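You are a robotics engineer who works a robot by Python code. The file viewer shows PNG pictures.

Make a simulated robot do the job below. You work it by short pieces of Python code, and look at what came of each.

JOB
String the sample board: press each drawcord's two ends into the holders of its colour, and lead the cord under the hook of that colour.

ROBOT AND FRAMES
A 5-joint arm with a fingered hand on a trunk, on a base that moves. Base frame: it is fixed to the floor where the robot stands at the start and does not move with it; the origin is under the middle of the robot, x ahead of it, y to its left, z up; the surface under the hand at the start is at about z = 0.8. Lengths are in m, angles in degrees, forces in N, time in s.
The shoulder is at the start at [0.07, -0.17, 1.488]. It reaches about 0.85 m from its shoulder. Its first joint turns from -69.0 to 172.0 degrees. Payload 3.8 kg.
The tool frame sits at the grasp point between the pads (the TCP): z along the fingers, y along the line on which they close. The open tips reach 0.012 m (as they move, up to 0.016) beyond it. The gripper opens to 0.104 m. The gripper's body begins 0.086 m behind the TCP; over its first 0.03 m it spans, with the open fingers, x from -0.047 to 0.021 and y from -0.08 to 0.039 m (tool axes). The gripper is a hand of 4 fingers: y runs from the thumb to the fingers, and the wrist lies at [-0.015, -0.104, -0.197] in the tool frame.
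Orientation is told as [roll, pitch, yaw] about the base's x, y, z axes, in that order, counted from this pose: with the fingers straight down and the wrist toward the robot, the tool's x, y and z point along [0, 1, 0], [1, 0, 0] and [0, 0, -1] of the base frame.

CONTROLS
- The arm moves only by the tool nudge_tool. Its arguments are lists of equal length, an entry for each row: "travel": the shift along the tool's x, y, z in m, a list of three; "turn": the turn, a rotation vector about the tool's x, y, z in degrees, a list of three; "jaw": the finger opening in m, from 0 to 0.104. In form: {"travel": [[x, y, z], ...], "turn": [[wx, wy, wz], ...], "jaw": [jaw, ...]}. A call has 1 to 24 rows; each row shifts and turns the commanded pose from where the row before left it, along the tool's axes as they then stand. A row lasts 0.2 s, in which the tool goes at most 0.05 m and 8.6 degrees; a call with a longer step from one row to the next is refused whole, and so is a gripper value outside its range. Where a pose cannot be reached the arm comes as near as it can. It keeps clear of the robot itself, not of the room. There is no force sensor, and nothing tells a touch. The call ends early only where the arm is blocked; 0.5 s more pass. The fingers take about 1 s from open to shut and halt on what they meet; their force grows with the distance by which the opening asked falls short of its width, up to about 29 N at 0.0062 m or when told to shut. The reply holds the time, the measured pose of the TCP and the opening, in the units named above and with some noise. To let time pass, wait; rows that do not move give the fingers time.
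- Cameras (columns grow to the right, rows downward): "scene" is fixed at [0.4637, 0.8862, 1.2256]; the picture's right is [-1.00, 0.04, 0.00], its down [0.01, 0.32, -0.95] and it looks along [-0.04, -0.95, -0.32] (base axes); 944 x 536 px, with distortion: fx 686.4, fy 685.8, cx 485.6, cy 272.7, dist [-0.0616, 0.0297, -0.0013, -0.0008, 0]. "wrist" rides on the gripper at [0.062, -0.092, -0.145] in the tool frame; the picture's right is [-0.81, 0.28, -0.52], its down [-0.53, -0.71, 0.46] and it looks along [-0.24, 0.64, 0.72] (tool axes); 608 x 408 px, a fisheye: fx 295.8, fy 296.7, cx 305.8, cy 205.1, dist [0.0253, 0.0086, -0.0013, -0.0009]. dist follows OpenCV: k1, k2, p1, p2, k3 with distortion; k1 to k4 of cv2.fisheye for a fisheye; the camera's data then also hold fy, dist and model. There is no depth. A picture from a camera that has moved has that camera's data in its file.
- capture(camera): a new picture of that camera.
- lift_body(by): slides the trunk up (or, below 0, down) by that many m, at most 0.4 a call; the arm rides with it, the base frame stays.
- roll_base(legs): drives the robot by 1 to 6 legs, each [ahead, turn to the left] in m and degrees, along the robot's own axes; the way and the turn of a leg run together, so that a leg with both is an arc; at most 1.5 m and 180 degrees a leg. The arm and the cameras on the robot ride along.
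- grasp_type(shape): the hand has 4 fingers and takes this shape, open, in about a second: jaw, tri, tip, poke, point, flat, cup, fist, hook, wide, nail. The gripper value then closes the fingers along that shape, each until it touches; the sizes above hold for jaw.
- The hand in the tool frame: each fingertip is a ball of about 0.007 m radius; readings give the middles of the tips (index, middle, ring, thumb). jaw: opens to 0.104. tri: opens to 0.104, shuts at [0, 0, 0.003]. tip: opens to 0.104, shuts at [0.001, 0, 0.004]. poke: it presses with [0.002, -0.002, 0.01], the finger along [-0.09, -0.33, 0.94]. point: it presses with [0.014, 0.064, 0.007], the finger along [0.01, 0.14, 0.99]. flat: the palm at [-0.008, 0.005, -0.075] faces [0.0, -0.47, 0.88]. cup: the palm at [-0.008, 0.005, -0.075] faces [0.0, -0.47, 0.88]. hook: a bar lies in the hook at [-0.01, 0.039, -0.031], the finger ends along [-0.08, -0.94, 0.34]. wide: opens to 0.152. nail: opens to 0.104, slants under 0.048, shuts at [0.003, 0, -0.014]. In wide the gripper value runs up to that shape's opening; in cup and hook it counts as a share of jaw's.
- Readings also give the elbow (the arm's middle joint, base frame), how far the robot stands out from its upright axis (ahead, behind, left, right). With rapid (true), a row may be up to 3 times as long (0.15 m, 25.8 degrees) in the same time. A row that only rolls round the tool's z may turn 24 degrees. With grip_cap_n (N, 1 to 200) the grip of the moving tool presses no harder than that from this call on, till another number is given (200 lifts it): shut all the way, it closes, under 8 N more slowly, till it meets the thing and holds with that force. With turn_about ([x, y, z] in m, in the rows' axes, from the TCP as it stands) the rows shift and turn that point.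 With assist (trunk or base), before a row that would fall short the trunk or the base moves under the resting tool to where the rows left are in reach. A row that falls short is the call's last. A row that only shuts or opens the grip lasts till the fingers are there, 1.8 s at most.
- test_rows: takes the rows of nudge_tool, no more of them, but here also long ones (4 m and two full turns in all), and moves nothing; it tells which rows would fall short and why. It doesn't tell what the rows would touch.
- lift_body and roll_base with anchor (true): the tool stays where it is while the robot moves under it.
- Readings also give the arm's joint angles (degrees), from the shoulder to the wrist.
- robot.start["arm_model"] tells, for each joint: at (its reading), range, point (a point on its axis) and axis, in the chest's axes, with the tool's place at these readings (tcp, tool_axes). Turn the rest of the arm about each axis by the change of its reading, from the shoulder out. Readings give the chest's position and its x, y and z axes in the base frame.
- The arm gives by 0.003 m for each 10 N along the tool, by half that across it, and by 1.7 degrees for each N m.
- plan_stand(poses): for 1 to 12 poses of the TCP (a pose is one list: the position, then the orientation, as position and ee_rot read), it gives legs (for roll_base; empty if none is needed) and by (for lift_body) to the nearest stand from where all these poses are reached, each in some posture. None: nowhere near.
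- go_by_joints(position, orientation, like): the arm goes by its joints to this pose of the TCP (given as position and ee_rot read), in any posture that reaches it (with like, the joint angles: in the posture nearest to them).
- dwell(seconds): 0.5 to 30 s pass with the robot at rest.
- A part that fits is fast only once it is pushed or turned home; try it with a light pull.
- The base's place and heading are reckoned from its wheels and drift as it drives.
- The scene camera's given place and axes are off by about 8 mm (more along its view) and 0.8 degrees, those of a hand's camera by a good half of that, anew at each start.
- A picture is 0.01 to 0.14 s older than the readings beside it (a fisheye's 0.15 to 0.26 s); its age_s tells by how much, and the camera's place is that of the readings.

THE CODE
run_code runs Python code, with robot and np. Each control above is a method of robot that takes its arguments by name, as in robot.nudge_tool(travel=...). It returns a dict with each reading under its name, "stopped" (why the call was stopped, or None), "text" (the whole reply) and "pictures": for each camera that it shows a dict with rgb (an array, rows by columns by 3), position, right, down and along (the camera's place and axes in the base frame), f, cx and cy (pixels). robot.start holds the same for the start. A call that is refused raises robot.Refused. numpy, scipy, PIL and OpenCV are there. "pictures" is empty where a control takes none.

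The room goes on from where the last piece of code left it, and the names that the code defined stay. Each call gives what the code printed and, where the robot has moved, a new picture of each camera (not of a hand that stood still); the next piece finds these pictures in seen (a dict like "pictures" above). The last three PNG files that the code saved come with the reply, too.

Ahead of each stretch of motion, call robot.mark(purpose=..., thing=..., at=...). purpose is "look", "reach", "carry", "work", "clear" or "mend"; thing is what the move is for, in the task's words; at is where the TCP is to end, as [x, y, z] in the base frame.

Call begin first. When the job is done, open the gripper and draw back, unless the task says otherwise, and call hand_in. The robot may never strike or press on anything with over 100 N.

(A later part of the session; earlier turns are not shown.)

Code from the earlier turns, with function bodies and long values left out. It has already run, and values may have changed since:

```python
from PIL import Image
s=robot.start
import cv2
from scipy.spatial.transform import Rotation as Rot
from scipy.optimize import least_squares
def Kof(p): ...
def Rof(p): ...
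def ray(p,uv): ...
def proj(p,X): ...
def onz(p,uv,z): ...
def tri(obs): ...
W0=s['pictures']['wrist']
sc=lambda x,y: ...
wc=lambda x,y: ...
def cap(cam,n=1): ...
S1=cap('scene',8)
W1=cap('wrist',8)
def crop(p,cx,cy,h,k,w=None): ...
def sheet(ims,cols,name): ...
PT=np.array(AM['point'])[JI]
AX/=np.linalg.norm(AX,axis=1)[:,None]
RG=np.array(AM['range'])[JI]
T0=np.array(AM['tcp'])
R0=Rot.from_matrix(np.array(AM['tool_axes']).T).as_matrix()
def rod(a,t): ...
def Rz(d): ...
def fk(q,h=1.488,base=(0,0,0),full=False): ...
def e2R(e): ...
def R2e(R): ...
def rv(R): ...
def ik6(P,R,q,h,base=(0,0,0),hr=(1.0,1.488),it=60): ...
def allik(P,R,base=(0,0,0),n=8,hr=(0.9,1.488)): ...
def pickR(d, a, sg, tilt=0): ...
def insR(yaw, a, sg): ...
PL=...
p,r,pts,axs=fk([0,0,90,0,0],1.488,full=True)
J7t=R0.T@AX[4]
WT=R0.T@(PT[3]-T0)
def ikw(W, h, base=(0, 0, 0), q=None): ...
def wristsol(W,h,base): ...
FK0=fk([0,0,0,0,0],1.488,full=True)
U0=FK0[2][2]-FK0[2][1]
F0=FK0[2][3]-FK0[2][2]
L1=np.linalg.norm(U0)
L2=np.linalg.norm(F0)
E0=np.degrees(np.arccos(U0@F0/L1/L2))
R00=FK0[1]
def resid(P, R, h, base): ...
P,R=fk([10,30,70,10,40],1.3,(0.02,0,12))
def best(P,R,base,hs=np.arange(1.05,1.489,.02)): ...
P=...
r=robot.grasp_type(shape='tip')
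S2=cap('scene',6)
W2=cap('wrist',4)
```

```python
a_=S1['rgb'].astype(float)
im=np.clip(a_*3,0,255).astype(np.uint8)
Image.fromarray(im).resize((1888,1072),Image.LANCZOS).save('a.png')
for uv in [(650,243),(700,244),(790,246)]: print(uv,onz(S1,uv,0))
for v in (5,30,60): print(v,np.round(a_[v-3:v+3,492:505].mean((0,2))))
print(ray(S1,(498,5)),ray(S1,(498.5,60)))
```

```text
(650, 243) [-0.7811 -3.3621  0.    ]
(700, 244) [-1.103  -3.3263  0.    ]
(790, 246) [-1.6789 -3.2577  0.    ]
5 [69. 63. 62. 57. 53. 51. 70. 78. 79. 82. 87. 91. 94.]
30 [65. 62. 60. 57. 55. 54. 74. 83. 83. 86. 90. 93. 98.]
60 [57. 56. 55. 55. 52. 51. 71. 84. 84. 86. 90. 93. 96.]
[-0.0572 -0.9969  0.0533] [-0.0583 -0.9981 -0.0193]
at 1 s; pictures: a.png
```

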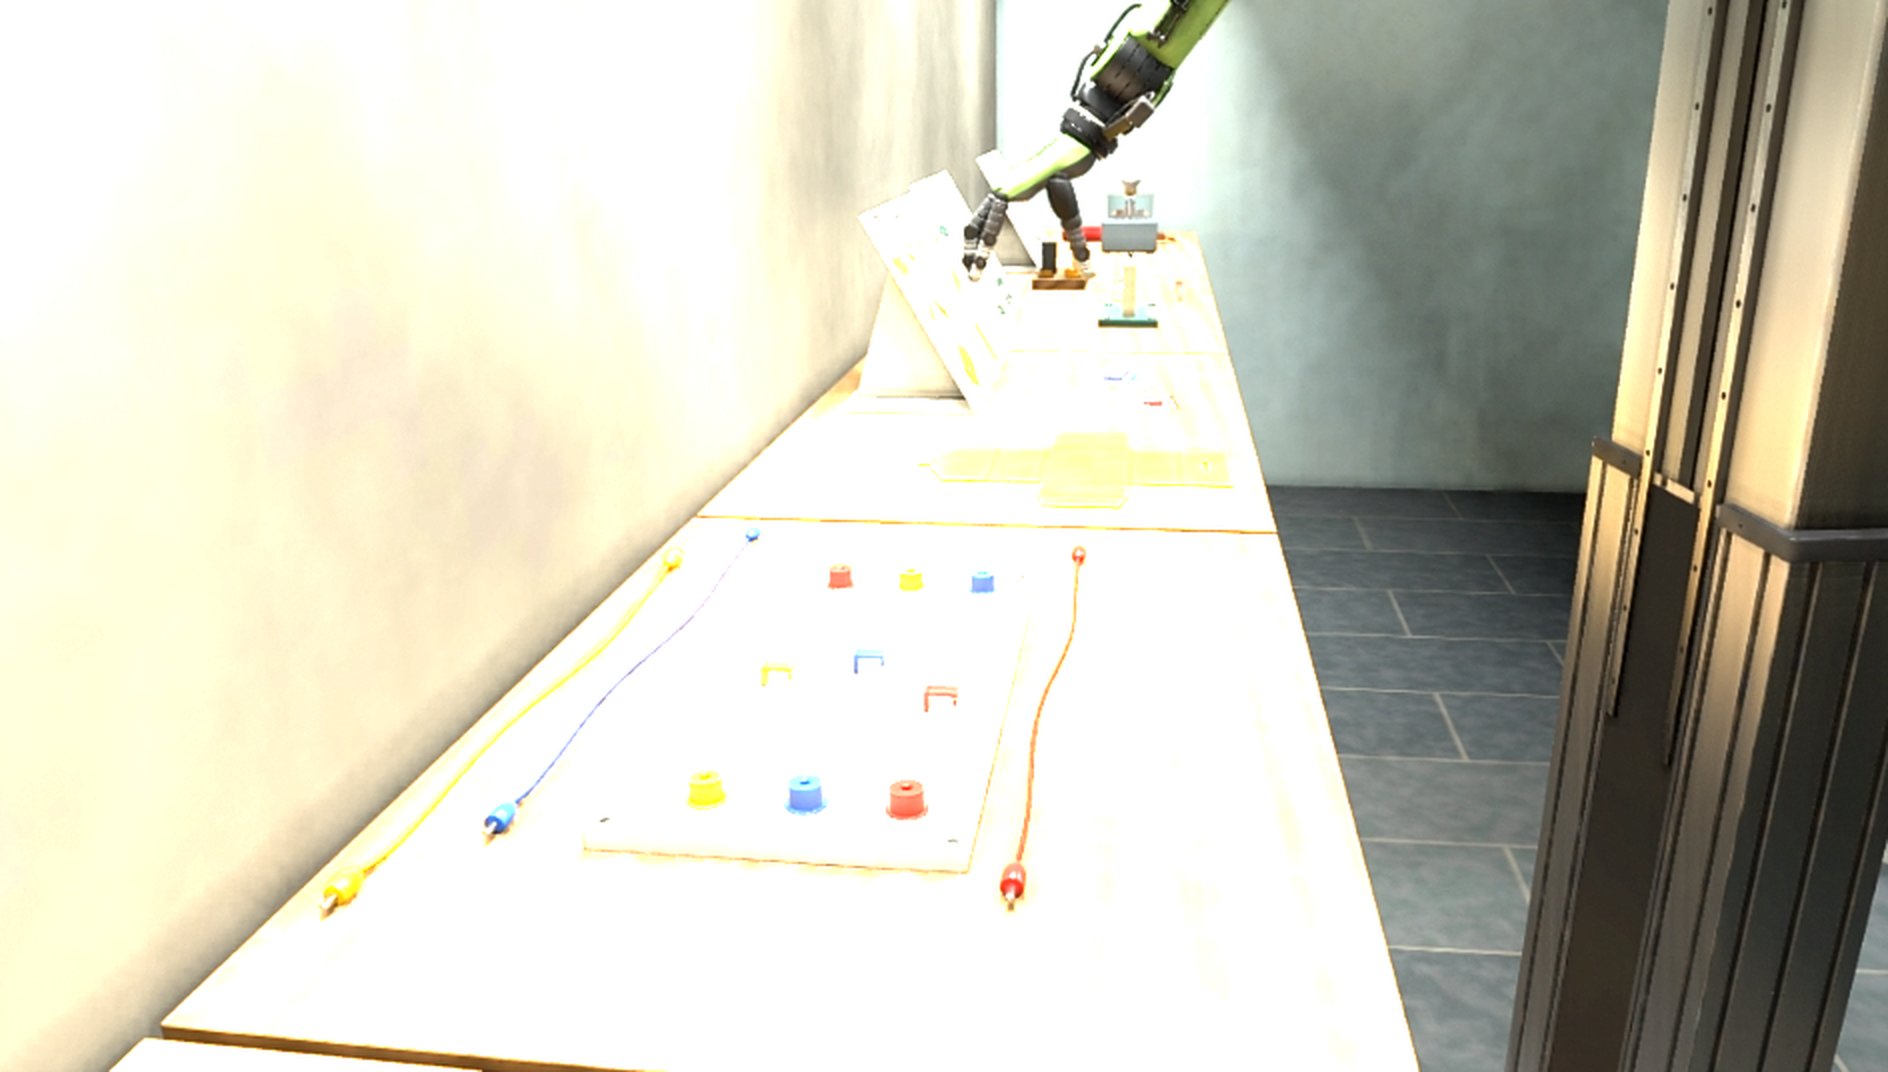

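```python
HO={'rR':np.array([.534,-.239,.834]),'yR':np.array([.4735,-.2295,.834]),'bR':np.array([.4125,-.2206,.834]),
    'yL':np.array([.592,.142,.834]),'bL':np.array([.532,.151,.834]),'rL':np.array([.472,.16,.834])}
def rotx(t):
    c,s_=np.cos(t),np.sin(t);o=np.zeros(t.shape+(3,3));o[...,0,0]=1;o[...,1,1]=c;o[...,2,2]=c;o[...,1,2]=-s_;o[...,2,1]=s_;return o
def vres(P,R,h,base):
    # vectorised: P(...,3),R(...,3,3),h(...) -> out-of-plane angle, q2,q4,q6, elbow z (nan if unreachable)
    W=P+R@WT;B=Rz(-base[2]);Wr=(W-np.array([base[0],base[1],0]))@B.T-PT[1];Wr=Wr-h[...,None]*np.array([0,0,1.])
    j=(R@J7t)@B.T+0*Wr
    d=np.linalg.norm(Wr,axis=-1)
    with np.errstate(invalid='ignore'):
        q4=np.arccos((d*d-L1*L1-L2*L2)/(2*L1*L2))+np.radians(E0)
        vx=U0[0]+F0[0]*np.cos(q4)-F0[2]*np.sin(q4);vz=U0[2]+F0[0]*np.sin(q4)+F0[2]*np.cos(q4)
        q2=np.arcsin(Wr[...,1]/vz)
        q1=np.arctan2(Wr[...,2],Wr[...,0])-np.arctan2(vz*np.cos(q2),vx)
        jx=j[...,0]*np.cos(q1)+j[...,2]*np.sin(q1);jz=-j[...,0]*np.sin(q1)+j[...,2]*np.cos(q1)
        jy=j[...,1]*np.cos(q2)-jz*np.sin(q2);jz2=j[...,1]*np.sin(q2)+jz*np.cos(q2)
        q6=np.arctan2(jx,-jz2)-q4
        ez=h+U0[0]*np.sin(q1)+U0[2]*np.cos(q2)*np.cos(q1)
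        e=np.degrees(np.arcsin(jy));q6=(np.degrees(q6)+180)%360-180
        ok=(np.degrees(q2)>-20)&(np.degrees(q2)<80)&(np.degrees(q4)>25)&(np.degrees(q4)<138)&(np.abs(q6)<105)&(ez>0.95)&(np.degrees(q1)>-60)&(h<=1.48)
    return np.where(ok,e,np.nan),np.degrees(q1),np.degrees(q2),np.degrees(q4),q6,ez
print(vres(P_:=fk([10,30,70,10,40],1.3,(0.02,0,12))[0][None],fk([10,30,70,10,40],1.3,(0.02,0,12))[1][None],np.array([1.3]),(0.02,0,12)))
HS=np.arange(1.1,1.481,.02);AS=np.array([50,55,60,65])
pk={k:np.array([pickR(d,a,1 if k[1]=='L' else -1) for a in AS]) for k,(P,d) in PL.items()}
YW=np.arange(-120,150,4)
ins={sg:np.array([[insR(y,a,sg) for y in YW] for a in AS]) for sg in (1,-1)}
import warnings;warnings.simplefilter('ignore')
res={}
for bx in (-.1,-.05,0,.05,.1):
  for by in np.arange(-.3,.41,.1):
    for th in range(-50,81,10):
        b=(bx,round(by,2),th);o={}
        for k,(P,d) in PL.items():
            e=vres(np.array(P),pk[k][:,None],HS[None,:],b)[0];o['p'+k]=np.nan_to_num(np.nanmin(np.abs(e),1),nan=99)
            e=vres(HO[k]+[0,0,.015],ins[1 if k[1]=='L' else -1][:,:,None],HS[None,None,:],b)[0];o['i'+k]=np.nan_to_num(np.nanmin(np.abs(e),(1,2)),nan=99)
        res[b]=o
for th in range(-50,81,10):
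    print('th',th)
    for bx in (0,.1):
        print('  x',bx,' | '.join('%5.1f '%by+''.join((k[0].upper() if ((o['p'+k]<3)&(o['i'+k]<2))[:3].any() else (k[0] if (o['p'+k]<3)[:3].any() else '.'))+(' ' if k=='rR' else '') for k in PL) for by in np.arange(-.3,.41,.1) for o in [res[(bx,round(by,2),th)]]))
```

```text
(array([-0.0294]), array([9.8977]), array([30.0927]), array([70.0844]), array([10.0006]), array([1.0156]))
th -50
  x 0  -0.3 ... ... |  -0.2 ... ... |  -0.1 ... ... |   0.0 ... ... |   0.1 ... ... |   0.2 ..r ... |   0.3 ..R ... |   0.4 ... ...
  x 0.1  -0.3 ... ... |  -0.2 ... ... |  -0.1 ... ... |   0.0 ..r ... |   0.1 ..R ... |   0.2 ..R ... |   0.3 ... ... |   0.4 ... ...
th -40
  x 0  -0.3 ... ... |  -0.2 ... ... |  -0.1 ... ... |   0.0 ... ... |   0.1 ... ... |   0.2 ..R ... |   0.3 ..R ... |   0.4 ... ...
  x 0.1  -0.3 ... ... |  -0.2 ... ... |  -0.1 ... ... |   0.0 ... ... |   0.1 ..R ... |   0.2 ..R ... |   0.3 ... ... |   0.4 ... ...
th -30
  x 0  -0.3 ... ... |  -0.2 ... ... |  -0.1 ... ... |   0.0 ... ... |   0.1 ... ... |   0.2 ..R ... |   0.3 ..R ... |   0.4 ... ...
  x 0.1  -0.3 ... ... |  -0.2 ... ... |  -0.1 ... ... |   0.0 ... ... |   0.1 ..R ... |   0.2 .BR ... |   0.3 ..R ... |   0.4 ... ...
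th -20
  x 0  -0.3 ... ... |  -0.2 ... ... |  -0.1 ... ... |   0.0 ... ... |   0.1 ... ... |   0.2 ..R ... |   0.3 ..R ... |   0.4 ... ...
  x 0.1  -0.3 ... ... |  -0.2 ... ... |  -0.1 ... ... |   0.0 ... ... |   0.1 ..R ... |   0.2 .BR ... |   0.3 YBR ... |   0.4 ... ...
th -10
  x 0  -0.3 ... ... |  -0.2 ... ... |  -0.1 ... ... |   0.0 ... ... |   0.1 ..R ... |   0.2 .BR ... |   0.3 ..R ... |   0.4 ... ...
  x 0.1  -0.3 ... ... |  -0.2 ... ... |  -0.1 ... ... |   0.0 ... ... |   0.1 .B. ... |   0.2 YB. ... |   0.3 Y.R ... |   0.4 ..R ...
th 0
  x 0  -0.3 ... ... |  -0.2 ... ... |  -0.1 ... ... |   0.0 ... ... |   0.1 .BR ... |   0.2 YBR ... |   0.3 ..R ... |   0.4 ..R ...
  x 0.1  -0.3 ... ... |  -0.2 ... ... |  -0.1 ... ... |   0.0 ... ... |   0.1 .B. yb. |   0.2 YB. ... |   0.3 Y.. ... |   0.4 ..R ...
th 10
  x 0  -0.3 ... ... |  -0.2 ... ... |  -0.1 ... .b. |   0.0 .B. .b. |   0.1 YB. Y.R |   0.2 YB. ... |   0.3 ..R ... |   0.4 ..R ..R
  x 0.1  -0.3 ... ... |  -0.2 ... ... |  -0.1 ... ... |   0.0 .B. yb. |   0.1 YB. Y.. |   0.2 YB. ... |   0.3 Y.. ... |   0.4 ... ..R
th 20
  x 0  -0.3 ... ... |  -0.2 ... ... |  -0.1 .B. .B. |   0.0 YB. YB. |   0.1 YB. ..R |   0.2 Y.. ..R |   0.3 ... ... |   0.4 ... ..R
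  x 0.1  -0.3 ... ... |  -0.2 ... ... |  -0.1 .B. .b. |   0.0 YB. Yb. |   0.1 YB. Y.R |   0.2 YB. ..R |   0.3 ... ..R |   0.4 ... ..R
th 30
  x 0  -0.3 ... ... |  -0.2 ... ... |  -0.1 YB. YB. |   0.0 YB. Y.. |   0.1 YB. ..R |   0.2 ... ..R |   0.3 ... ..R |   0.4 ... ..R
  x 0.1  -0.3 ... ... |  -0.2 ... ... |  -0.1 YB. .B. |   0.0 YB. YB. |   0.1 YB. ..R |   0.2 YB. ..R |   0.3 .B. ..R |   0.4 ... .BR
th 40
  x 0  -0.3 ... ... |  -0.2 .B. ... |  -0.1 YB. YB. |   0.0 YB. ... |   0.1 YB. ... |   0.2 ... ... |   0.3 ... ... |   0.4 ... .B.
  x 0.1  -0.3 ... ... |  -0.2 YB. ... |  -0.1 YB. .B. |   0.0 YB. YB. |   0.1 YB. ... |   0.2 YB. .B. |   0.3 ... .B. |   0.4 ... YB.
th 50
  x 0  -0.3 .B. ... |  -0.2 YB. YB. |  -0.1 YB. YB. |   0.0 YB. ... |   0.1 YB. ... |   0.2 ... .B. |   0.3 ... .B. |   0.4 ... YB.
  x 0.1  -0.3 .B. ... |  -0.2 YB. ... |  -0.1 YB. YB. |   0.0 YB. YB. |   0.1 Y.. .B. |   0.2 Y.. YB. |   0.3 ... YB. |   0.4 ... YB.
th 60
  x 0  -0.3 YB. ... |  -0.2 YB. YB. |  -0.1 YB. .B. |   0.0 YB. ... |   0.1 .B. .B. |   0.2 ... YB. |   0.3 ... YB. |   0.4 ... Y..
  x 0.1  -0.3 YB. ... |  -0.2 YB. ... |  -0.1 YB. YB. |   0.0 Y.. YB. |   0.1 Y.. Y.. |   0.2 Y.. Y.. |   0.3 ... Y.. |   0.4 ... Y..
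th 70
  x 0  -0.3 YB. .B. |  -0.2 YB. YB. |  -0.1 YB. .B. |   0.0 .B. .B. |   0.1 ... YB. |   0.2 ... YB. |   0.3 ... Y.. |   0.4 ... ...
  x 0.1  -0.3 YB. ... |  -0.2 YB. YB. |  -0.1 YB. YB. |   0.0 Y.. YB. |   0.1 Y.. Y.. |   0.2 Y.. Y.. |   0.3 ... ... |   0.4 ... ...
th 80
  x 0  -0.3 YB. .B. |  -0.2 .B. .B. |  -0.1 .B. .B. |   0.0 .B. YB. |   0.1 ... Y.. |   0.2 ... Y.. |   0.3 ... ... |   0.4 ... ...
  x 0.1  -0.3 YB. YB. |  -0.2 YB. YB. |  -0.1 Y.. YB. |   0.0 Y.. Y.. |   0.1 Y.. ... |   0.2 ... ... |   0.3 ... ... |   0.4 ... ...
at 1 s; pictures: none, as the robot has not moved
```

```python
HF=np.arange(1.08,1.4801,.005)
def roots(P,R,base):
    e,q1,q2,q4,q6,ez=vres(np.array(P),R,HF,base);o=[]
    for i in range(len(HF)-1):
        if e[i]*e[i+1]<=0:o.append('h%.2f[%.0f %.0f %.0f %.0f] ez%.2f de%.1f'%(HF[i],q1[i],q2[i],q4[i],q6[i],ez[i],(e[i+1]-e[i])*2))
    if not o and np.isfinite(e).any():i=np.nanargmin(np.abs(e));return 'miss %.0f at h%.2f'%(e[i],HF[i])
    return ' ; '.join(o)
def insyaw(P,a,sg,h,base):
    Y=np.arange(-150,170,.5);Rs=np.array([insR(y,a,sg) for y in Y]);e,q1,q2,q4,q6,ez=vres(np.array(P),Rs,np.full(len(Y),h),base)
    return [(Y[i],np.round([q1[i],q2[i],q4[i],q6[i]]),round(ez[i],2)) for i in range(len(Y)-1) if e[i]*e[i+1]<=0]
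for base in [(0,0,18),(0,0,24),(0.04,0.01,24)]:
    print('BASE',base)
    for k in ('bR','bL','yR','yL'):
        P,d=PL[k];sg=1 if k[1]=='L' else -1
        for a in (50,55,60,65):
            print(k,a,roots(P,pickR(d,a,sg),base),'| lean12:',roots(P,pickR(d,a,sg,-12*sg),base))
        for h in (1.15,1.22,1.3): print('   ins',h,insyaw(HO[k]+[0,0,.015],55,sg,h,base))
print(pickR(PL['yL'][1],60,1,-12)[:,2],pickR(PL['yR'][1],60,-1,12)[:,2])
```

```text
BASE (0, 0, 18)
bR 50 miss -2 at h1.18 | lean12: miss -11 at h1.19
bR 55 h1.23[9 44 82 -67] ez0.99 de-0.9 | lean12: h1.15[1 54 97 -69] ez0.95 de-1.2
bR 60 h1.30[10 39 69 -54] ez1.05 de-0.8 | lean12: h1.20[-1 51 91 -60] ez0.99 de-1.1
bR 65 h1.37[15 35 49 -37] ez1.11 de-0.7 | lean12: h1.25[-1 47 83 -49] ez1.02 de-0.9
   ins 1.15 []
   ins 1.22 []
   ins 1.3 [(np.float64(86.0), array([-45.,  58.,  96.,  21.]), np.float64(1.15))]
bL 50 miss 9 at h1.21 | lean12: miss 4 at h1.23
bL 55 miss 4 at h1.21 | lean12: h1.23[30 -5 63 -35] ez0.95 de0.1
bL 60 h1.21[37 -4 62 -53] ez0.96 de0.1 | lean12: miss -4 at h1.33
bL 65 miss -4 at h1.32 | lean12: miss -9 at h1.33
   ins 1.15 []
   ins 1.22 []
   ins 1.3 []
yR 50 miss -17 at h1.20 | lean12: miss -24 at h1.22
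yR 55 miss -11 at h1.20 | lean12: miss -17 at h1.22
yR 60 miss -4 at h1.19 | lean12: miss -11 at h1.21
yR 65 h1.23[25 34 70 -66] ez0.99 de-0.6 | lean12: miss -4 at h1.20
   ins 1.15 []
   ins 1.22 [(np.float64(98.5), array([-43.,  77.,  93.,  31.]), np.float64(1.14))]
   ins 1.3 [(np.float64(74.5), array([-37.,  54.,  95.,  10.]), np.float64(1.12))]
yL 50 miss 4 at h1.10 | lean12: h1.17[53 -7 30 -21] ez1.00 de0.1
yL 55 miss 0 at h1.09 | lean12: miss -4 at h1.18
yL 60 miss -3 at h1.11 | lean12: miss -9 at h1.17
yL 65 miss -7 at h1.08 | lean12: miss -13 at h1.16
   ins 1.15 []
   ins 1.22 []
   ins 1.3 [(np.float64(-14.0), array([  7., -17.,  87., -33.]), np.float64(0.98))]
BASE (0, 0, 24)
bR 50 h1.23[-1 51 84 -68] ez1.02 de-1.2 | lean12: h1.15[-12 65 99 -71] ez1.00 de-1.6
bR 55 h1.28[1 47 74 -58] ez1.05 de-1.1 | lean12: h1.19[-13 62 94 -64] ez1.03 de-1.4
bR 60 h1.34[4 43 62 -46] ez1.09 de-0.9 | lean12: h1.22[-13 59 89 -56] ez1.05 de-1.2
bR 65 h1.40[13 37 40 -29] ez1.15 de-0.8 | lean12: h1.26[-12 55 82 -47] ez1.07 de-0.9
   ins 1.15 []
   ins 1.22 []
   ins 1.3 [(np.float64(99.5), array([-49.,  63.,  87.,  36.]), np.float64(1.17))]
bL 50 miss 10 at h1.34 | lean12: miss 4 at h1.34
bL 55 miss 6 at h1.34 | lean12: miss 0 at h1.35
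bL 60 miss 2 at h1.34 | lean12: miss -4 at h1.24
bL 65 miss -2 at h1.21 | lean12: miss -8 at h1.35
   ins 1.15 []
   ins 1.22 []
   ins 1.3 [(np.float64(-11.0), array([ -4., -17., 100., -35.]), np.float64(0.97))]
yR 50 miss -10 at h1.19 | lean12: miss -18 at h1.21
yR 55 miss -2 at h1.18 | lean12: miss -11 at h1.20
yR 60 h1.23[18 41 73 -67] ez0.99 de-0.8 | lean12: miss -3 at h1.18
yR 65 h1.31[19 36 57 -52] ez1.06 de-0.8 | lean12: h1.21[8 46 83 -60] ez0.98 de-0.9
   ins 1.15 []
   ins 1.22 []
   ins 1.3 [(np.float64(89.5), array([-41.,  61.,  85.,  29.]), np.float64(1.15))]
yL 50 miss 6 at h1.19 | lean12: miss 1 at h1.17
yL 55 miss 2 at h1.12 | lean12: miss -3 at h1.22
yL 60 miss -2 at h1.18 | lean12: miss -7 at h1.21
yL 65 miss -6 at h1.16 | lean12: miss -12 at h1.21
   ins 1.15 []
   ins 1.22 []
   ins 1.3 [(np.float64(-12.5), array([  5., -10.,  92., -35.]), np.float64(0.97))]
BASE (0.04, 0.01, 24)
bR 50 h1.25[-11 54 89 -66] ez1.05 de-1.3 | lean12: h1.17[-27 73 104 -71] ez1.07 de-2.0
bR 55 h1.29[-10 50 81 -58] ez1.07 de-1.1 | lean12: h1.19[-28 71 101 -64] ez1.09 de-1.6
bR 60 h1.35[-6 45 69 -46] ez1.11 de-0.9 | lean12: h1.22[-29 69 97 -57] ez1.10 de-1.2
bR 65 h1.41[2 39 49 -30] ez1.15 de-0.7 | lean12: h1.24[-28 67 93 -49] ez1.11 de-0.8
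   ins 1.15 []
   ins 1.22 []
   ins 1.3 [(np.float64(106.0), array([-53.,  64.,  87.,  42.]), np.float64(1.19))]
bL 50 miss 9 at h1.39 | lean12: miss 4 at h1.37
bL 55 miss 5 at h1.39 | lean12: miss -0 at h1.26
bL 60 miss 1 at h1.39 | lean12: miss -4 at h1.39
bL 65 miss -3 at h1.24 | lean12: miss -9 at h1.40
   ins 1.15 []
   ins 1.22 []
   ins 1.3 []
yR 50 miss -5 at h1.19 | lean12: miss -15 at h1.20
yR 55 h1.20[9 46 87 -76] ez0.97 de-1.0 | lean12: miss -5 at h1.17
yR 60 h1.27[8 42 77 -64] ez1.02 de-0.9 | lean12: h1.17[-1 53 96 -70] ez0.97 de-1.2
yR 65 h1.33[10 38 64 -51] ez1.08 de-0.8 | lean12: h1.22[-3 50 90 -60] ez1.01 de-1.1
   ins 1.15 []
   ins 1.22 []
   ins 1.3 [(np.float64(97.0), array([-46.,  63.,  83.,  38.]), np.float64(1.17))]
yL 50 miss 5 at h1.19 | lean12: miss 0 at h1.21
yL 55 miss 1 at h1.18 | lean12: miss -4 at h1.28
yL 60 miss -2 at h1.27 | lean12: miss -8 at h1.28
yL 65 miss -6 at h1.26 | lean12: miss -12 at h1.28
   ins 1.15 []
   ins 1.22 []
   ins 1.3 [(np.float64(-12.5), array([ -2., -13.,  99., -35.]), np.float64(0.97))]
[ 0.2613  0.4628 -0.8471] [ 0.1294 -0.5154 -0.8471]
at 1 s; pictures: none, as the robot has not moved
```

```python
LOG=[]   # (name, stand, wrist picture, scene picture, reading)
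stand=0
def snap(name,r,nw=3,ns=3):
    w=cap('wrist',nw);sc_=cap('scene',ns) if ns else None
    d=dict(name=name,stand=stand,w=w,s=sc_,r=r);LOG.append(d);return d
LOG.append(dict(name='start',stand=0,w=W1,s=S1,r=s))
robot.mark(purpose='reach',thing='yellow drawcord, right end',at=[0.696,-0.335,0.815])
r=robot.roll_base(legs=[[0,24]]);print(r['text']);stand=1
d=snap('turn',r)
Image.fromarray(d['w']['rgb']).resize((1824,1224),Image.BICUBIC).save('a.png')
```

```text
clock: 2.7
position: [0.5477, -0.374, 1.0403]
ee_rot: [0.1, 0.0, 23.8]
gripper_width: 0.1042
shape: tip
fingertips: [[0.0015, 0.0586, 0.0021], [-0.0089, -0.0045, -0.0465], [-0.0249, -0.0075, -0.055], [0.0004, -0.0597, 0.0022]]
joint angles: [-53.0, 88.6, 0.0, 82.1, 0.0, 7.9, 88.6]
elbow: [0.2787, -0.4337, 1.4599]
trunk travel left (down, up): [-0.94, 0.0]
robot x, y, heading: [-0.002, 0.0022, 23.6]
stands out: [0.418, 0.272, 0.309, 0.617]
chest position: [0.0002, -0.0005, 1.4873]
chest axes: [[0.9148, 0.4039, 0.0005], [-0.4039, 0.9148, 0.0006], [-0.0002, -0.0008, 1.0]]
at 3 s; pictures: scene, wrist, a.png
```

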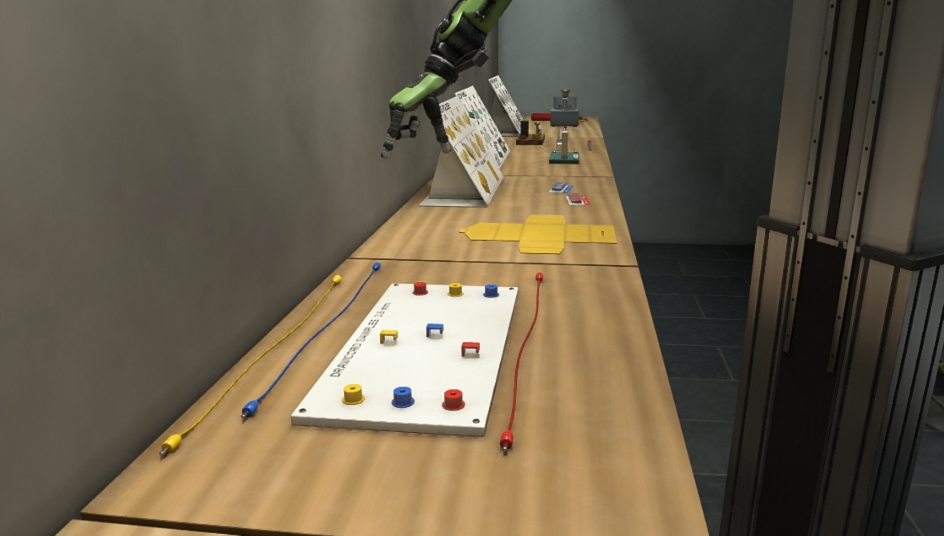

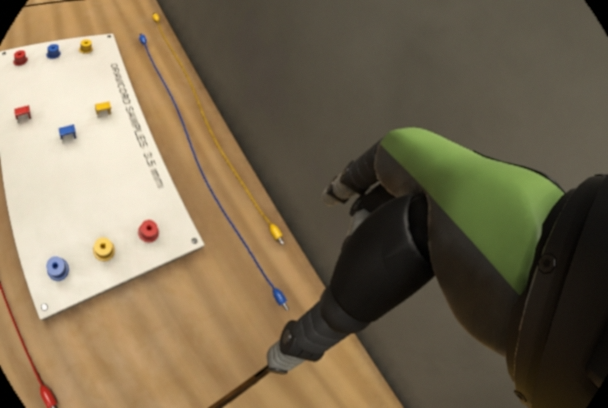

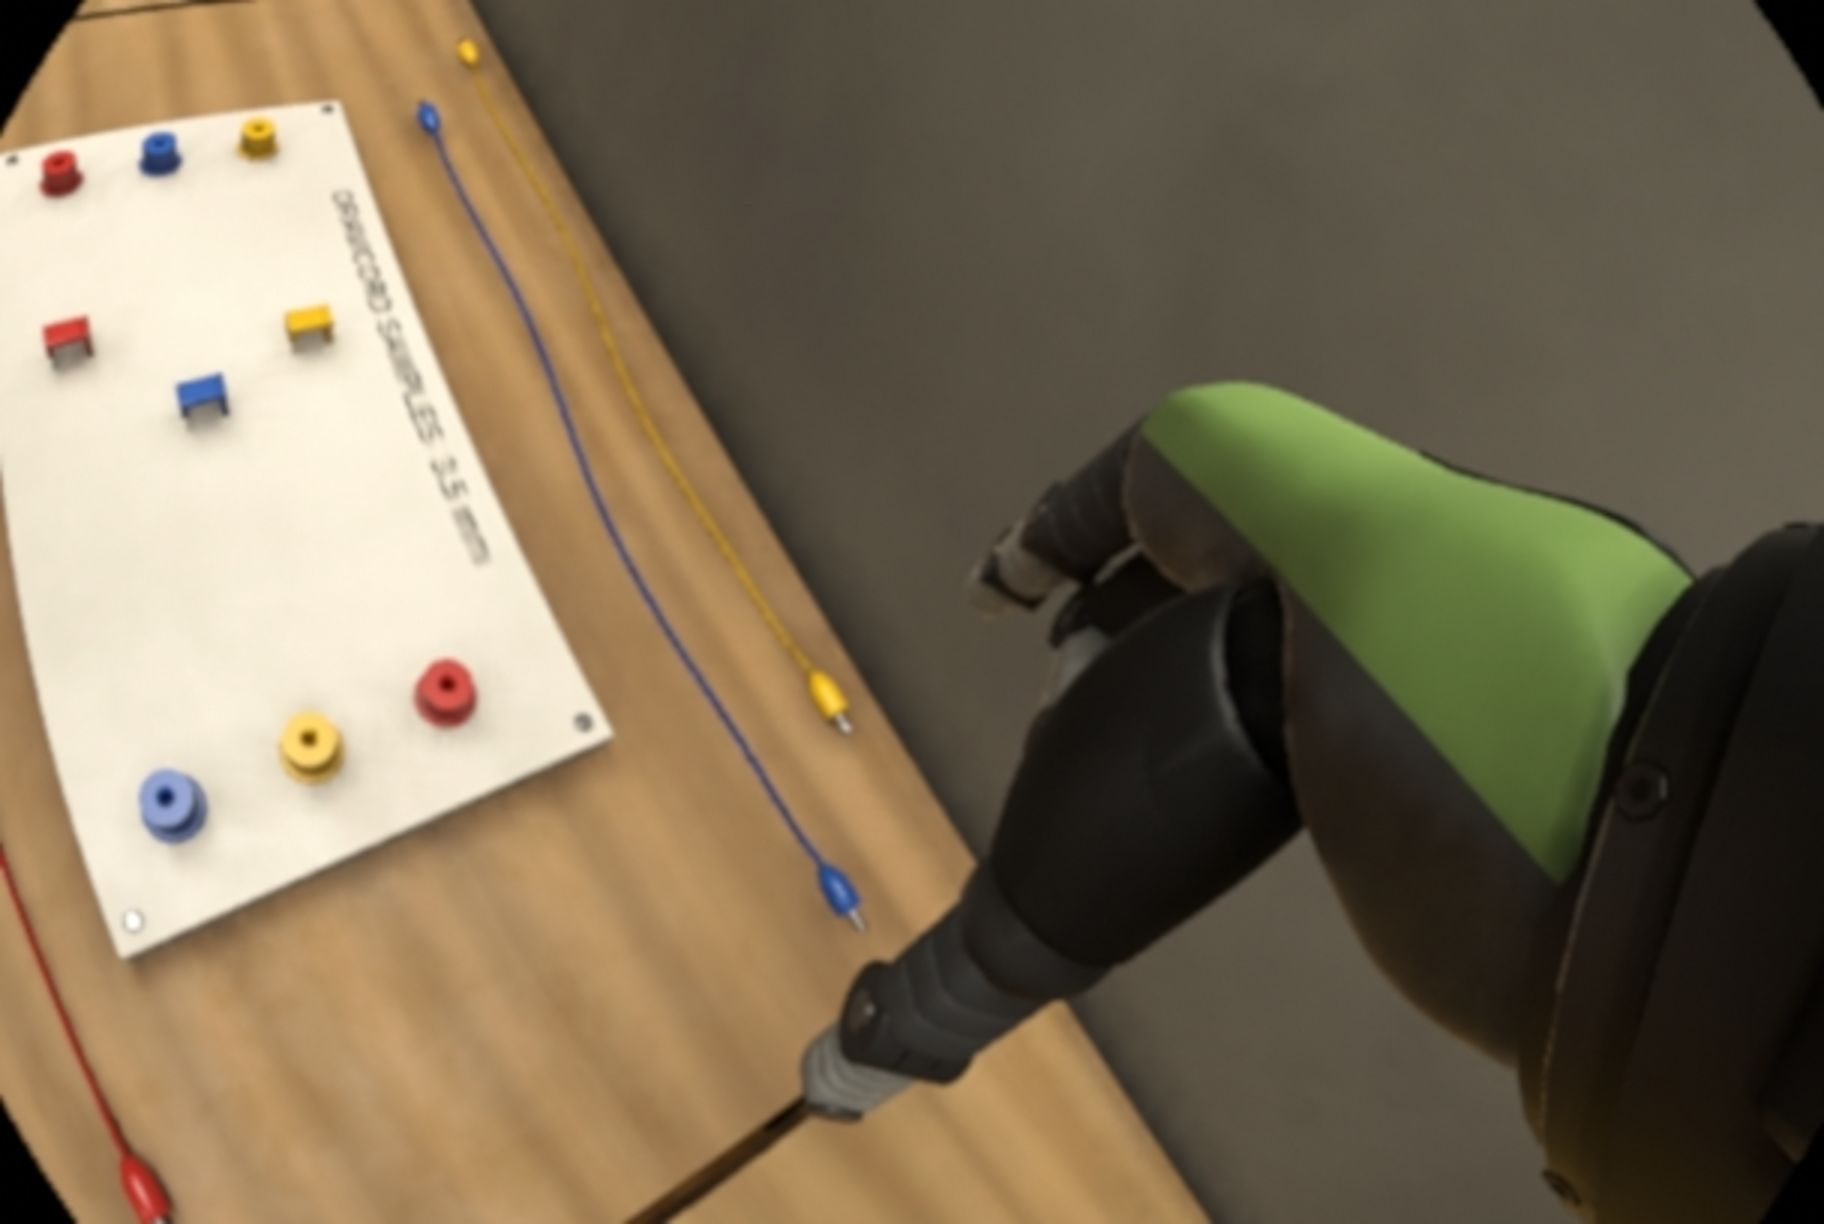

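```python
from scipy import ndimage as ndi
CAMT=np.array([0.062,-0.092,-0.145])
Pm,Rm=np.array(s['position']),e2R(s['ee_rot'])
print(Rm.T@(W0['position']-Pm),Rm.T@Rof(W0))
def darkc(p,uv,rad,ch=None,it=3):
    img=p['rgb'].astype(float);g=img.max(2) if ch is None else img[...,ch]
    u,v=uv
    for k in range(it):
        xs=np.arange(-rad,rad+.01,.25);X,Y=np.meshgrid(xs,xs);m=X**2+Y**2<=rad**2
        z=ndi.map_coordinates(g,[v+Y,u+X],order=1)
        lo=z[m].min();hi=np.median(z[m&(X**2+Y**2>(.75*rad)**2)])
        w=np.clip((lo+.6*(hi-lo))-z,0,None)*m
        if w.sum()<=0:return None
        u,v=u+(w*X).sum()/w.sum(),v+(w*Y).sum()/w.sum()
    return np.array([u,v])
t3=lambda x,y:((x+.5)/3-.5,(y+.5)/3-.5)
OB=[] # (cam 'S' or log index, feature, uv)
man={'S':{'hrR':sc(1121,175),'hyR':sc(1262,181),'hbR':sc(1405,185),'hyL':sc(851,592),'hbL':sc(1050,603),'hrL':sc(1253,613),'s1':sc(1023,179),'s2':sc(1486,194),'s3':sc(650,681),'s4':sc(1344,723)},
 0:{'hrR':wc(410,359),'hyR':wc(283,432),'hbR':wc(146,520),'s1':wc(555,377),'s2':wc(129,657)},
 1:{'hrR':t3(447,684),'hyR':t3(308,738),'hbR':t3(165,797),'hyL':t3(258,129),'hbL':t3(159,143),'hrL':t3(59,162),'s1':t3(583,722),'s2':t3(133,920),'s3':t3(328,109),'s4':t3(12,160)}}
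ims=[]
for c,m in man.items():
    p=S1 if c=='S' else LOG[c]['w']
    for f,uv in m.items():
        u=np.array(uv)
        if not (f=='s2' and c!='S') and not (c=='S' and f[-1]=='R'):u=darkc(p,uv,3 if f[0]=='s' else (2.5 if (c=='S' or f[-1]=='L') else 3.5))
        OB.append((c,f,u))
        im=np.array(crop(p,round(u[0]),round(u[1]),10,10));o=((u-np.round(u)+10.5)*10).astype(int);cv2.drawMarker(im,tuple(int(i) for i in o),(0,255,0),cv2.MARKER_CROSS,14,1);ims.append(Image.fromarray(im))
sheet(ims,7,'a.png')
```

```text
[ 0.0614 -0.0908 -0.1443] [[-0.8098 -0.5338 -0.2434]
 [ 0.2766 -0.7133  0.644 ]
 [-0.5173  0.4543  0.7252]]
at 3 s; pictures: a.png
```

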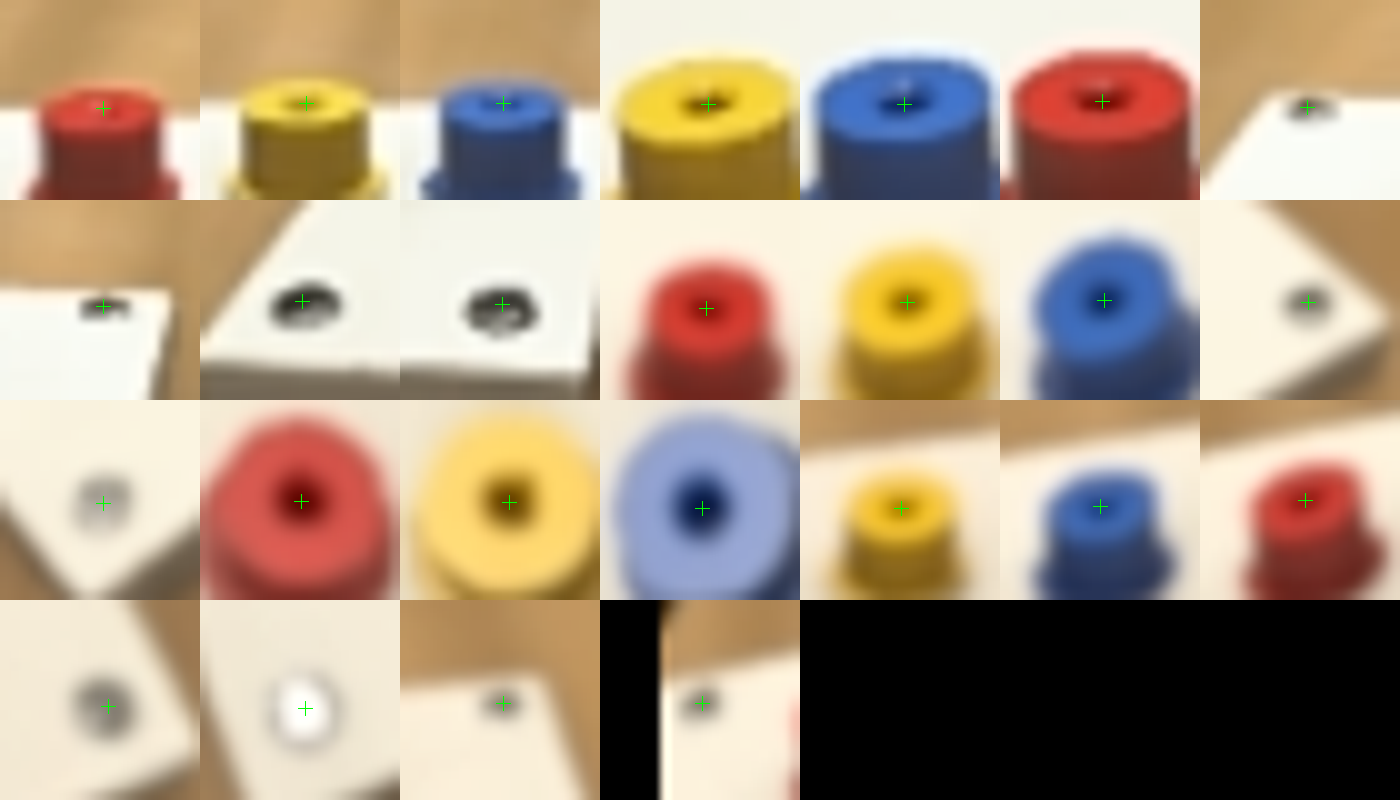

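```python
def pose(r): return np.array(r['position']),e2R(r['ee_rot'])
for L in LOG:
    P,R=pose(L['r']);print(R.T@(L['w']['position']-P),np.round(R.T@Rof(L['w']),4).ravel())
for i in range(3): p=robot.capture(camera='wrist')['pictures']['wrist'];print(p['position'],p['along'],p['age_s'])
FN=['hrR','hyR','hbR','hyL','hbL','hrL','s1','s2','s3','s4']
F0_={'hrR':(.534,-.239),'hyR':(.4735,-.2295),'hbR':(.4125,-.2206),'hyL':(.592,.142),'hbL':(.532,.151),'hrL':(.472,.16),'s1':(.58,-.28),'s2':(.376,-.248),'s3':(.65,.17),'s4':(.445,.2)}
def adj(p,dt,dr,st=None):
    # dt,dr in camera axes; st: (dx,dy,dth) reckoned->world
    q=dict(p);R=Rof(p);pos=p['position']+R@dt;R=R@Rot.from_rotvec(dr).as_matrix()
    if st is not None:
        Z=rod([0,0,1],st[2]);pos=Z@pos+np.array([st[0],st[1],0]);R=Z@R
    q['position']=pos;q['right'],q['down'],q['along']=R.T;return q
CAL={}
def BA(verbose=True):
    ns=stand+1;li=sorted({c for c,f,u in OB if c!='S'});nl=len(li)
    def un(x):
        o=dict(S=x[:6],W=x[6:12],zh=x[12],zs=x[13]);k=14
        o['F']={f:np.r_[x[k+2*i:k+2*i+2],o['zh'] if f[0]=='h' else o['zs']] for i,f in enumerate(FN)};k+=2*len(FN)
        o['st']=x[k:k+3*ns].reshape(-1,3);k+=3*ns
        o['n']=dict(zip(li,x[k:].reshape(-1,6)));return o
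    def f(x,det=False):
        o=un(x);r=[];cams={'S':adj(S1,o['S'][:3],o['S'][3:])}
        for c in li: n=o['n'][c];cams[c]=adj(LOG[c]['w'],o['W'][:3]+n[:3],o['W'][3:]+n[3:],o['st'][LOG[c]['stand']])
        for c,ft,u in OB:r.append((proj(cams[c],o['F'][ft])-u)/(0.25 if ft[0]=='h' else 0.4))
        if det:return r
        r=list(np.ravel(r))
        r+=list(o['S'][:3]/[.006,.006,.01])+list(o['S'][3:]/.01)+list(o['W'][:3]/.004)+list(o['W'][3:]/.006)
        r+=list(o['st'][0]/1e-4)
        for i in range(1,ns):r+=list((o['st'][i]-o['st'][i-1])/[.004,.004,.01])
        for c in li:r+=list(o['n'][c]/np.array([.0004]*3+[.0015]*3))
        for e in EXTRA:r+=list(e(o,cams))
        return np.array(r)
    x0=np.r_[np.zeros(12),.834,.819,np.ravel([F0_[k] for k in FN]),np.zeros(3*ns+6*nl)]
    sol=least_squares(f,x0,x_scale=1e-3,loss='soft_l1',f_scale=2);o=un(sol.x);CAL.update(o)
    C=np.linalg.inv(sol.jac.T@sol.jac);sd=np.sqrt(np.diag(C))
    if verbose:
        print('cost',sol.cost,len(OB),'S',o['S'],'W',o['W'],'sdW',sd[6:12],'\nzh',o['zh'],sd[12],'zs',o['zs'],'st',o['st'])
        print({k:np.round(v[:2],4).tolist() for k,v in o['F'].items()},sd[14:16])
        rr=f(sol.x,True);print('big',[(c,ft,np.round(r*.25,1).tolist()) for (c,ft,u),r in zip(OB,rr) if np.abs(r).max()>2.5])
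        print('n',{c:np.round(n*1e3,1).tolist() for c,n in o['n'].items()})
EXTRA=[]
def cS(p=None): q=adj(S1,CAL['S'][:3],CAL['S'][3:]);q['rgb']=(p or S1)['rgb'];return q
def cW(i):
    L=LOG[i];n=CAL['n'].get(i%len(LOG),np.zeros(6));return adj(L['w'],CAL['W'][:3]+n[:3],CAL['W'][3:]+n[3:],CAL['st'][min(L['stand'],len(CAL['st'])-1)])
BA()
F=CAL['F']
for a,b in [('hrR','hyR'),('hyR','hbR'),('hyL','hbL'),('hbL','hrL'),('hrR','hyL'),('hbR','hrL'),('s1','s2'),('s3','s4'),('s1','s3'),('s2','s4')]:
    d=F[a]-F[b];print(a,b,round(np.linalg.norm(d),4),round(np.degrees(np.arctan2(d[1],d[0])),2))
```

```text
[ 0.0614 -0.0908 -0.1443] [-0.8098 -0.5338 -0.2434  0.2766 -0.7133  0.644  -0.5174  0.4543  0.7253]
[ 0.0624 -0.0913 -0.1445] [-0.8103 -0.5335 -0.2425  0.276  -0.7124  0.6452 -0.517   0.4559  0.7245]
[ 0.4391 -0.354   1.1849] [ 0.6877  0.0397 -0.7249] 0.218
[ 0.4391 -0.354   1.1849] [ 0.6877  0.0397 -0.7249] 0.218
[ 0.4391 -0.354   1.1849] [ 0.6877  0.0397 -0.7249] 0.218
cost 4.986033327754465 25 S [ 0.0012 -0.002  -0.0045 -0.0046 -0.0069  0.0047] W [-0.001  -0.0006  0.0011 -0.0051 -0.0004  0.0035] sdW [0.0038 0.0037 0.0036 0.0037 0.0042 0.0039] 
zh 0.8300756615852398 0.004431190945716424 zs 0.8154915981321522 st [[ 0.     -0.     -0.    ]
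 [-0.0035  0.0003  0.0045]]
{'hrR': [0.5401, -0.2369], 'hyR': [0.4788, -0.2271], 'hbR': [0.4175, -0.2175], 'hyL': [0.6016, 0.1405], 'hbL': [0.5402, 0.1504], 'hrL': [0.4789, 0.1599], 's1': [0.5869, -0.2785], 's2': [0.3809, -0.2459], 's3': [0.6591, 0.1657], 's4': [0.4526, 0.1975]} [0.0041 0.0039]
big []
n {0: [0.1, -0.1, -0.0, -0.0, 0.2, 0.6], 1: [-0.1, 0.0, 0.0, -0.3, -0.2, -0.4]}
hrR hyR 0.0621 -9.01
hyR hbR 0.062 -8.97
hyL hbL 0.0622 -9.12
hbL hrL 0.0621 -8.82
hrR hyL 0.3824 -99.25
hbR hrL 0.3823 -99.23
s1 s2 0.2086 -9.0
s3 s4 0.2089 -8.76
s1 s3 0.4501 -99.22
s2 s4 0.4492 -99.18
at 3 s; pictures: none, as the robot has not moved
```

```python
def rect(o,cams):
    F=o['F'];a=(F['hrR']-F['hbR']+F['hyL']-F['hrL'])/4
    c=(F['hyL']+F['hbL']+F['hrL']-F['hrR']-F['hyR']-F['hbR'])/3
    r=[F['hrR']-F['hyR']-a,F['hyR']-F['hbR']-a,F['hyL']-F['hbL']-a,F['hbL']-F['hrL']-a]
    return np.r_[np.array(r)[:,:2].ravel(),a@c/np.linalg.norm(c)]/1e-4
EXTRA.append(rect);BA(False);F=CAL['F']
ang=np.arctan2(*(F['hrR']-F['hbR']+F['hyL']-F['hrL'])[[1,0]]);EX=np.array([np.cos(ang),np.sin(ang),0]);EY=np.array([-EX[1],EX[0],0]);BC=np.mean([F[k] for k in FN[:6]],0);print(np.degrees(ang),BC)
def toB(X): X=np.array(X)-BC;return np.array([X@EX,X@EY,X[...,2]+BC[2]]).T
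def frB(u,v,z): return BC*[1,1,0]+u*EX+v*EY+[0,0,z]
cs,c0,c1=cS(),cW(0),cW(1)
for k,ob in {'yR':[(cs,sc(787,157)),(c0,wc(800,327)),(c1,t3(827,695))],'bR':[(cs,sc(946,104)),(c0,wc(859,484)),(c1,t3(838,888))],'rR':[(cs,sc(1598,146)),(c0,wc(185,931)),(c1,t3(145,1188))],
   'yL':[(cs,sc(127,808)),(c1,t3(468,52))],'bL':[(cs,sc(441,674)),(c1,t3(428,117))],'yRtip':[(c0,wc(831,354)),(c1,t3(848,730))],'bRtip':[(c0,wc(895,512)),(c1,t3(863,927))],
   'yhook':[(cs,sc(996,366)),(c0,wc(173,128)),(c1,t3(308,319))],'bhook':[(cs,sc(1181,340)),(c0,wc(82,208)),(c1,t3(201,389))],'rhook':[(cs,sc(1323,414)),(c1,t3(66,333))],
   'corner':[(cs,(347,258)),(c0,wc(1062,505))]}.items():
    X,e=tri(ob);print(k,X,toB(X),e)
for z in (.8,.803):
    print([np.round(toB(onz(c1,t3(*u),z))[:2],4) for u in [(470,0),(660,360),(850,668),(975,858),(1210,1222)]],[np.round(toB(onz(cs,u,z))[:2],4) for u in [(82,512),(347,258)]])
def warp(c,G):
    uv=proj(c,G.reshape(-1,3)).reshape(G.shape[:2]+(2,)).astype(np.float32)
    return cv2.remap(c['rgb'].astype(np.float32),uv[...,0],uv[...,1],cv2.INTER_LINEAR)
V,Z=np.meshgrid(np.arange(.25,-.35,-.002),np.arange(1.15,.86,-.002))
def hp(im): g=np.log(im.mean(2)+1);return ndi.gaussian_filter(g,3)-ndi.gaussian_filter(g,14)
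out=[]
for u in np.arange(.23,.34,.01):
    G=BC*[1,1,0]+u*EX+V[...,None]*EY+Z[...,None]*np.array([0,0,1.]);w=[warp(c,G) for c in (cs,c0,c1)]
    ok=[ndi.binary_erosion((x.min(2)>45)&(np.abs(x[...,0]-x[...,1])<16)&(x[...,0]>x[...,1]),iterations=20) for x in w];h_=[hp(x) for x in w]
    cc=lambda i,j:np.corrcoef(h_[i][ok[i]&ok[j]],h_[j][ok[i]&ok[j]])[0,1] if (ok[i]&ok[j]).sum()>200 else np.nan
    print(round(u,3),np.round([cc(0,1),cc(0,2),cc(1,2)],3))
    if abs(u-.27)<1e-6:sheet([Image.fromarray(np.clip(128+x*5000,0,255).astype(np.uint8)).resize((900,435)) for x in h_],1,'a.png')
```

```text
-9.202284148018757 [ 0.5093 -0.0382  0.8303]
yR [ 0.7035 -0.3342  0.8091] [ 0.2391 -0.2612  0.8091] [array([-0.5, -0.4]), array([-0.2,  0.2]), array([-0.3,  0.2])]
bR [ 0.6374 -0.4104  0.8084] [ 0.186  -0.347   0.8084] [array([-0.3, -0. ]), array([-0.1, -0.3]), array([-0.2,  0.6])]
rR [ 0.3229 -0.3264  0.8084] [-0.1378 -0.3143  0.8084] [array([-0.6,  0.2]), array([-0. , -0.1]), array([-0.8,  0.7])]
yL [0.794  0.221  0.8099] [0.2396 0.3013 0.8099] [array([-0.5, -0.3]), array([-0.2,  0.2])]
bL [0.7275 0.1459 0.8083] [0.186  0.2166 0.8083] [array([-0.3, -0.2]), array([-0.2,  0.1])]
yRtip [ 0.702  -0.3551  0.8073] [ 0.2409 -0.282   0.8073] [array([-0.,  0.]), array([0., 0.])]
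bRtip [ 0.6346 -0.4318  0.8086] [ 0.1866 -0.3685  0.8086] [array([ 0.1, -0. ]), array([-0.2, -0. ])]
yhook [ 0.5735 -0.03    0.8308] [0.0621 0.0184 0.8308] [array([0.1, 0.1]), array([-0.3, -0.2]), array([0.4, 0.3])]
bhook [ 0.5077 -0.0497  0.8314] [ 0.0003 -0.0117  0.8314] [array([-0.3, -0. ]), array([-0.4, -0.2]), array([0.1, 0.5])]
rhook [0.4558 0.0186 0.8313] [-0.0619  0.0475  0.8313] [array([-0., -0.]), array([-0.,  0.])]
corner [ 0.7081 -0.4908  0.8011] [ 0.2686 -0.415   0.8011] [array([-0.3, -0.3]), array([-0.3,  0.3])]
[array([0.274, 0.409]), array([ 0.2643, -0.0302]), array([ 0.2685, -0.2519]), array([ 0.2722, -0.3753]), array([ 0.2705, -0.642 ])] [array([0.2674, 0.4167]), array([ 0.2686, -0.4165])]
[array([0.2717, 0.4033]), array([ 0.2621, -0.0325]), array([ 0.2662, -0.2525]), array([ 0.2699, -0.3749]), array([ 0.2682, -0.6395])] [array([0.2641, 0.4201]), array([ 0.2653, -0.4072])]
0.23 [-0.31   0.037 -0.643]
0.24 [-0.282  0.023 -0.556]
0.25 [-0.214  0.018 -0.558]
0.26 [ 0.111  0.043 -0.752]
0.27 [0.532 0.309   nan]
0.28 [0.243 0.248   nan]
0.29 [0.429 0.017   nan]
0.3 [ 0.139 -0.035    nan]
0.31 [-0.118 -0.067    nan]
0.32 [0.227 0.011   nan]
0.33 [-0.022  0.065    nan]
0.34 [-0.186  0.103    nan]
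at 3 s; pictures: a.png
```

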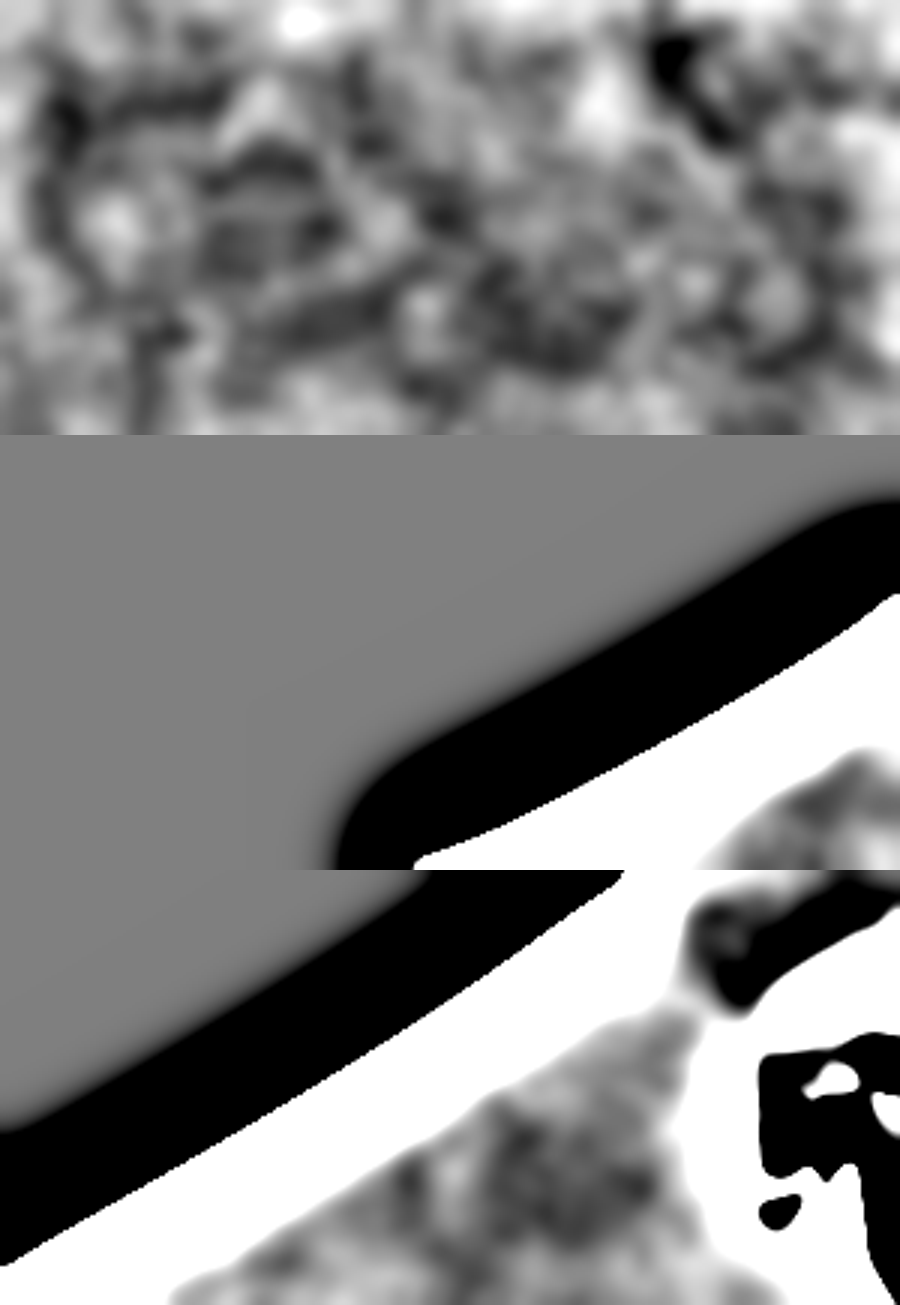

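```python
V,Z=np.meshgrid(np.arange(.2,-.8,-.002),np.arange(1.15,.84,-.002))
def wallmask(c,wrist):
    x=ndi.gaussian_filter(c['rgb'].astype(float),(1,1,0));m=(x.min(2)>45)&(x[...,0]-x[...,1]<16)&(x[...,0]>x[...,1])&(x.max(2)<135)
    g=np.hypot(*np.gradient(x.mean(2)));m&=g<1.2
    if wrist:
        h=np.ones(m.shape,np.uint8);cv2.fillPoly(h,[np.array([(315,190),(385,120),(430,120),(608,170),(608,408),(260,408),(260,350)])],0);m&=h>0
    return ndi.binary_erosion(m,iterations=3)
MS=[wallmask(cs,0),wallmask(c0,1),wallmask(c1,1)]
def hpm(c,M,G):
    uv=proj(c,G.reshape(-1,3)).reshape(G.shape[:2]+(2,)).astype(np.float32)
    g=cv2.remap(np.log(c['rgb'].astype(np.float32).mean(2)+1),uv[...,0],uv[...,1],cv2.INTER_LINEAR);m=cv2.remap(M.astype(np.float32),uv[...,0],uv[...,1],cv2.INTER_LINEAR)>.99
    f=lambda s_:ndi.gaussian_filter(g*m,s_)/(ndi.gaussian_filter(m*1.,s_)+1e-6)
    return (f(2.5)-f(8))*m,ndi.binary_erosion(m,iterations=12)
for u in np.arange(.255,.335,.005):
    G=BC*[1,1,0]+u*EX+V[...,None]*EY+Z[...,None]*np.array([0,0,1.]);w=[hpm(c,M,G) for c,M in zip((cs,c0,c1),MS)]
    def cc(i,j):
        m=w[i][1]&w[j][1];return np.corrcoef(w[i][0][m],w[j][0][m])[0,1] if m.sum()>200 else np.nan
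    print(round(u,3),np.round([cc(0,1),cc(0,2),cc(1,2)],3))
    if abs(u-.275)<1e-6:sheet([Image.fromarray(np.clip(128+x[0]*9000,0,255).astype(np.uint8)).resize((1000,310)) for x in w],1,'a.png')
```

```text
0.255 [ 0.025 -0.07   0.738]
0.26 [ 0.033 -0.153  0.797]
0.265 [ 0.092 -0.095  0.844]
0.27 [0.292 0.314 0.886]
0.275 [0.8   0.872 0.894]
0.28 [0.524 0.657 0.882]
0.285 [0.01  0.097 0.839]
0.29 [-0.064 -0.145  0.764]
0.295 [ 0.052 -0.115  0.647]
0.3 [0.035 0.011 0.466]
0.305 [-0.023  0.063  0.256]
0.31 [-0.092  0.033  0.094]
0.315 [-0.118 -0.005 -0.028]
0.32 [-0.036 -0.016 -0.16 ]
0.325 [ 0.019  0.041 -0.303]
0.33 [ 0.016  0.107 -0.477]
0.335 [ 0.017  0.052 -0.602]
at 3 s; pictures: a.png
```

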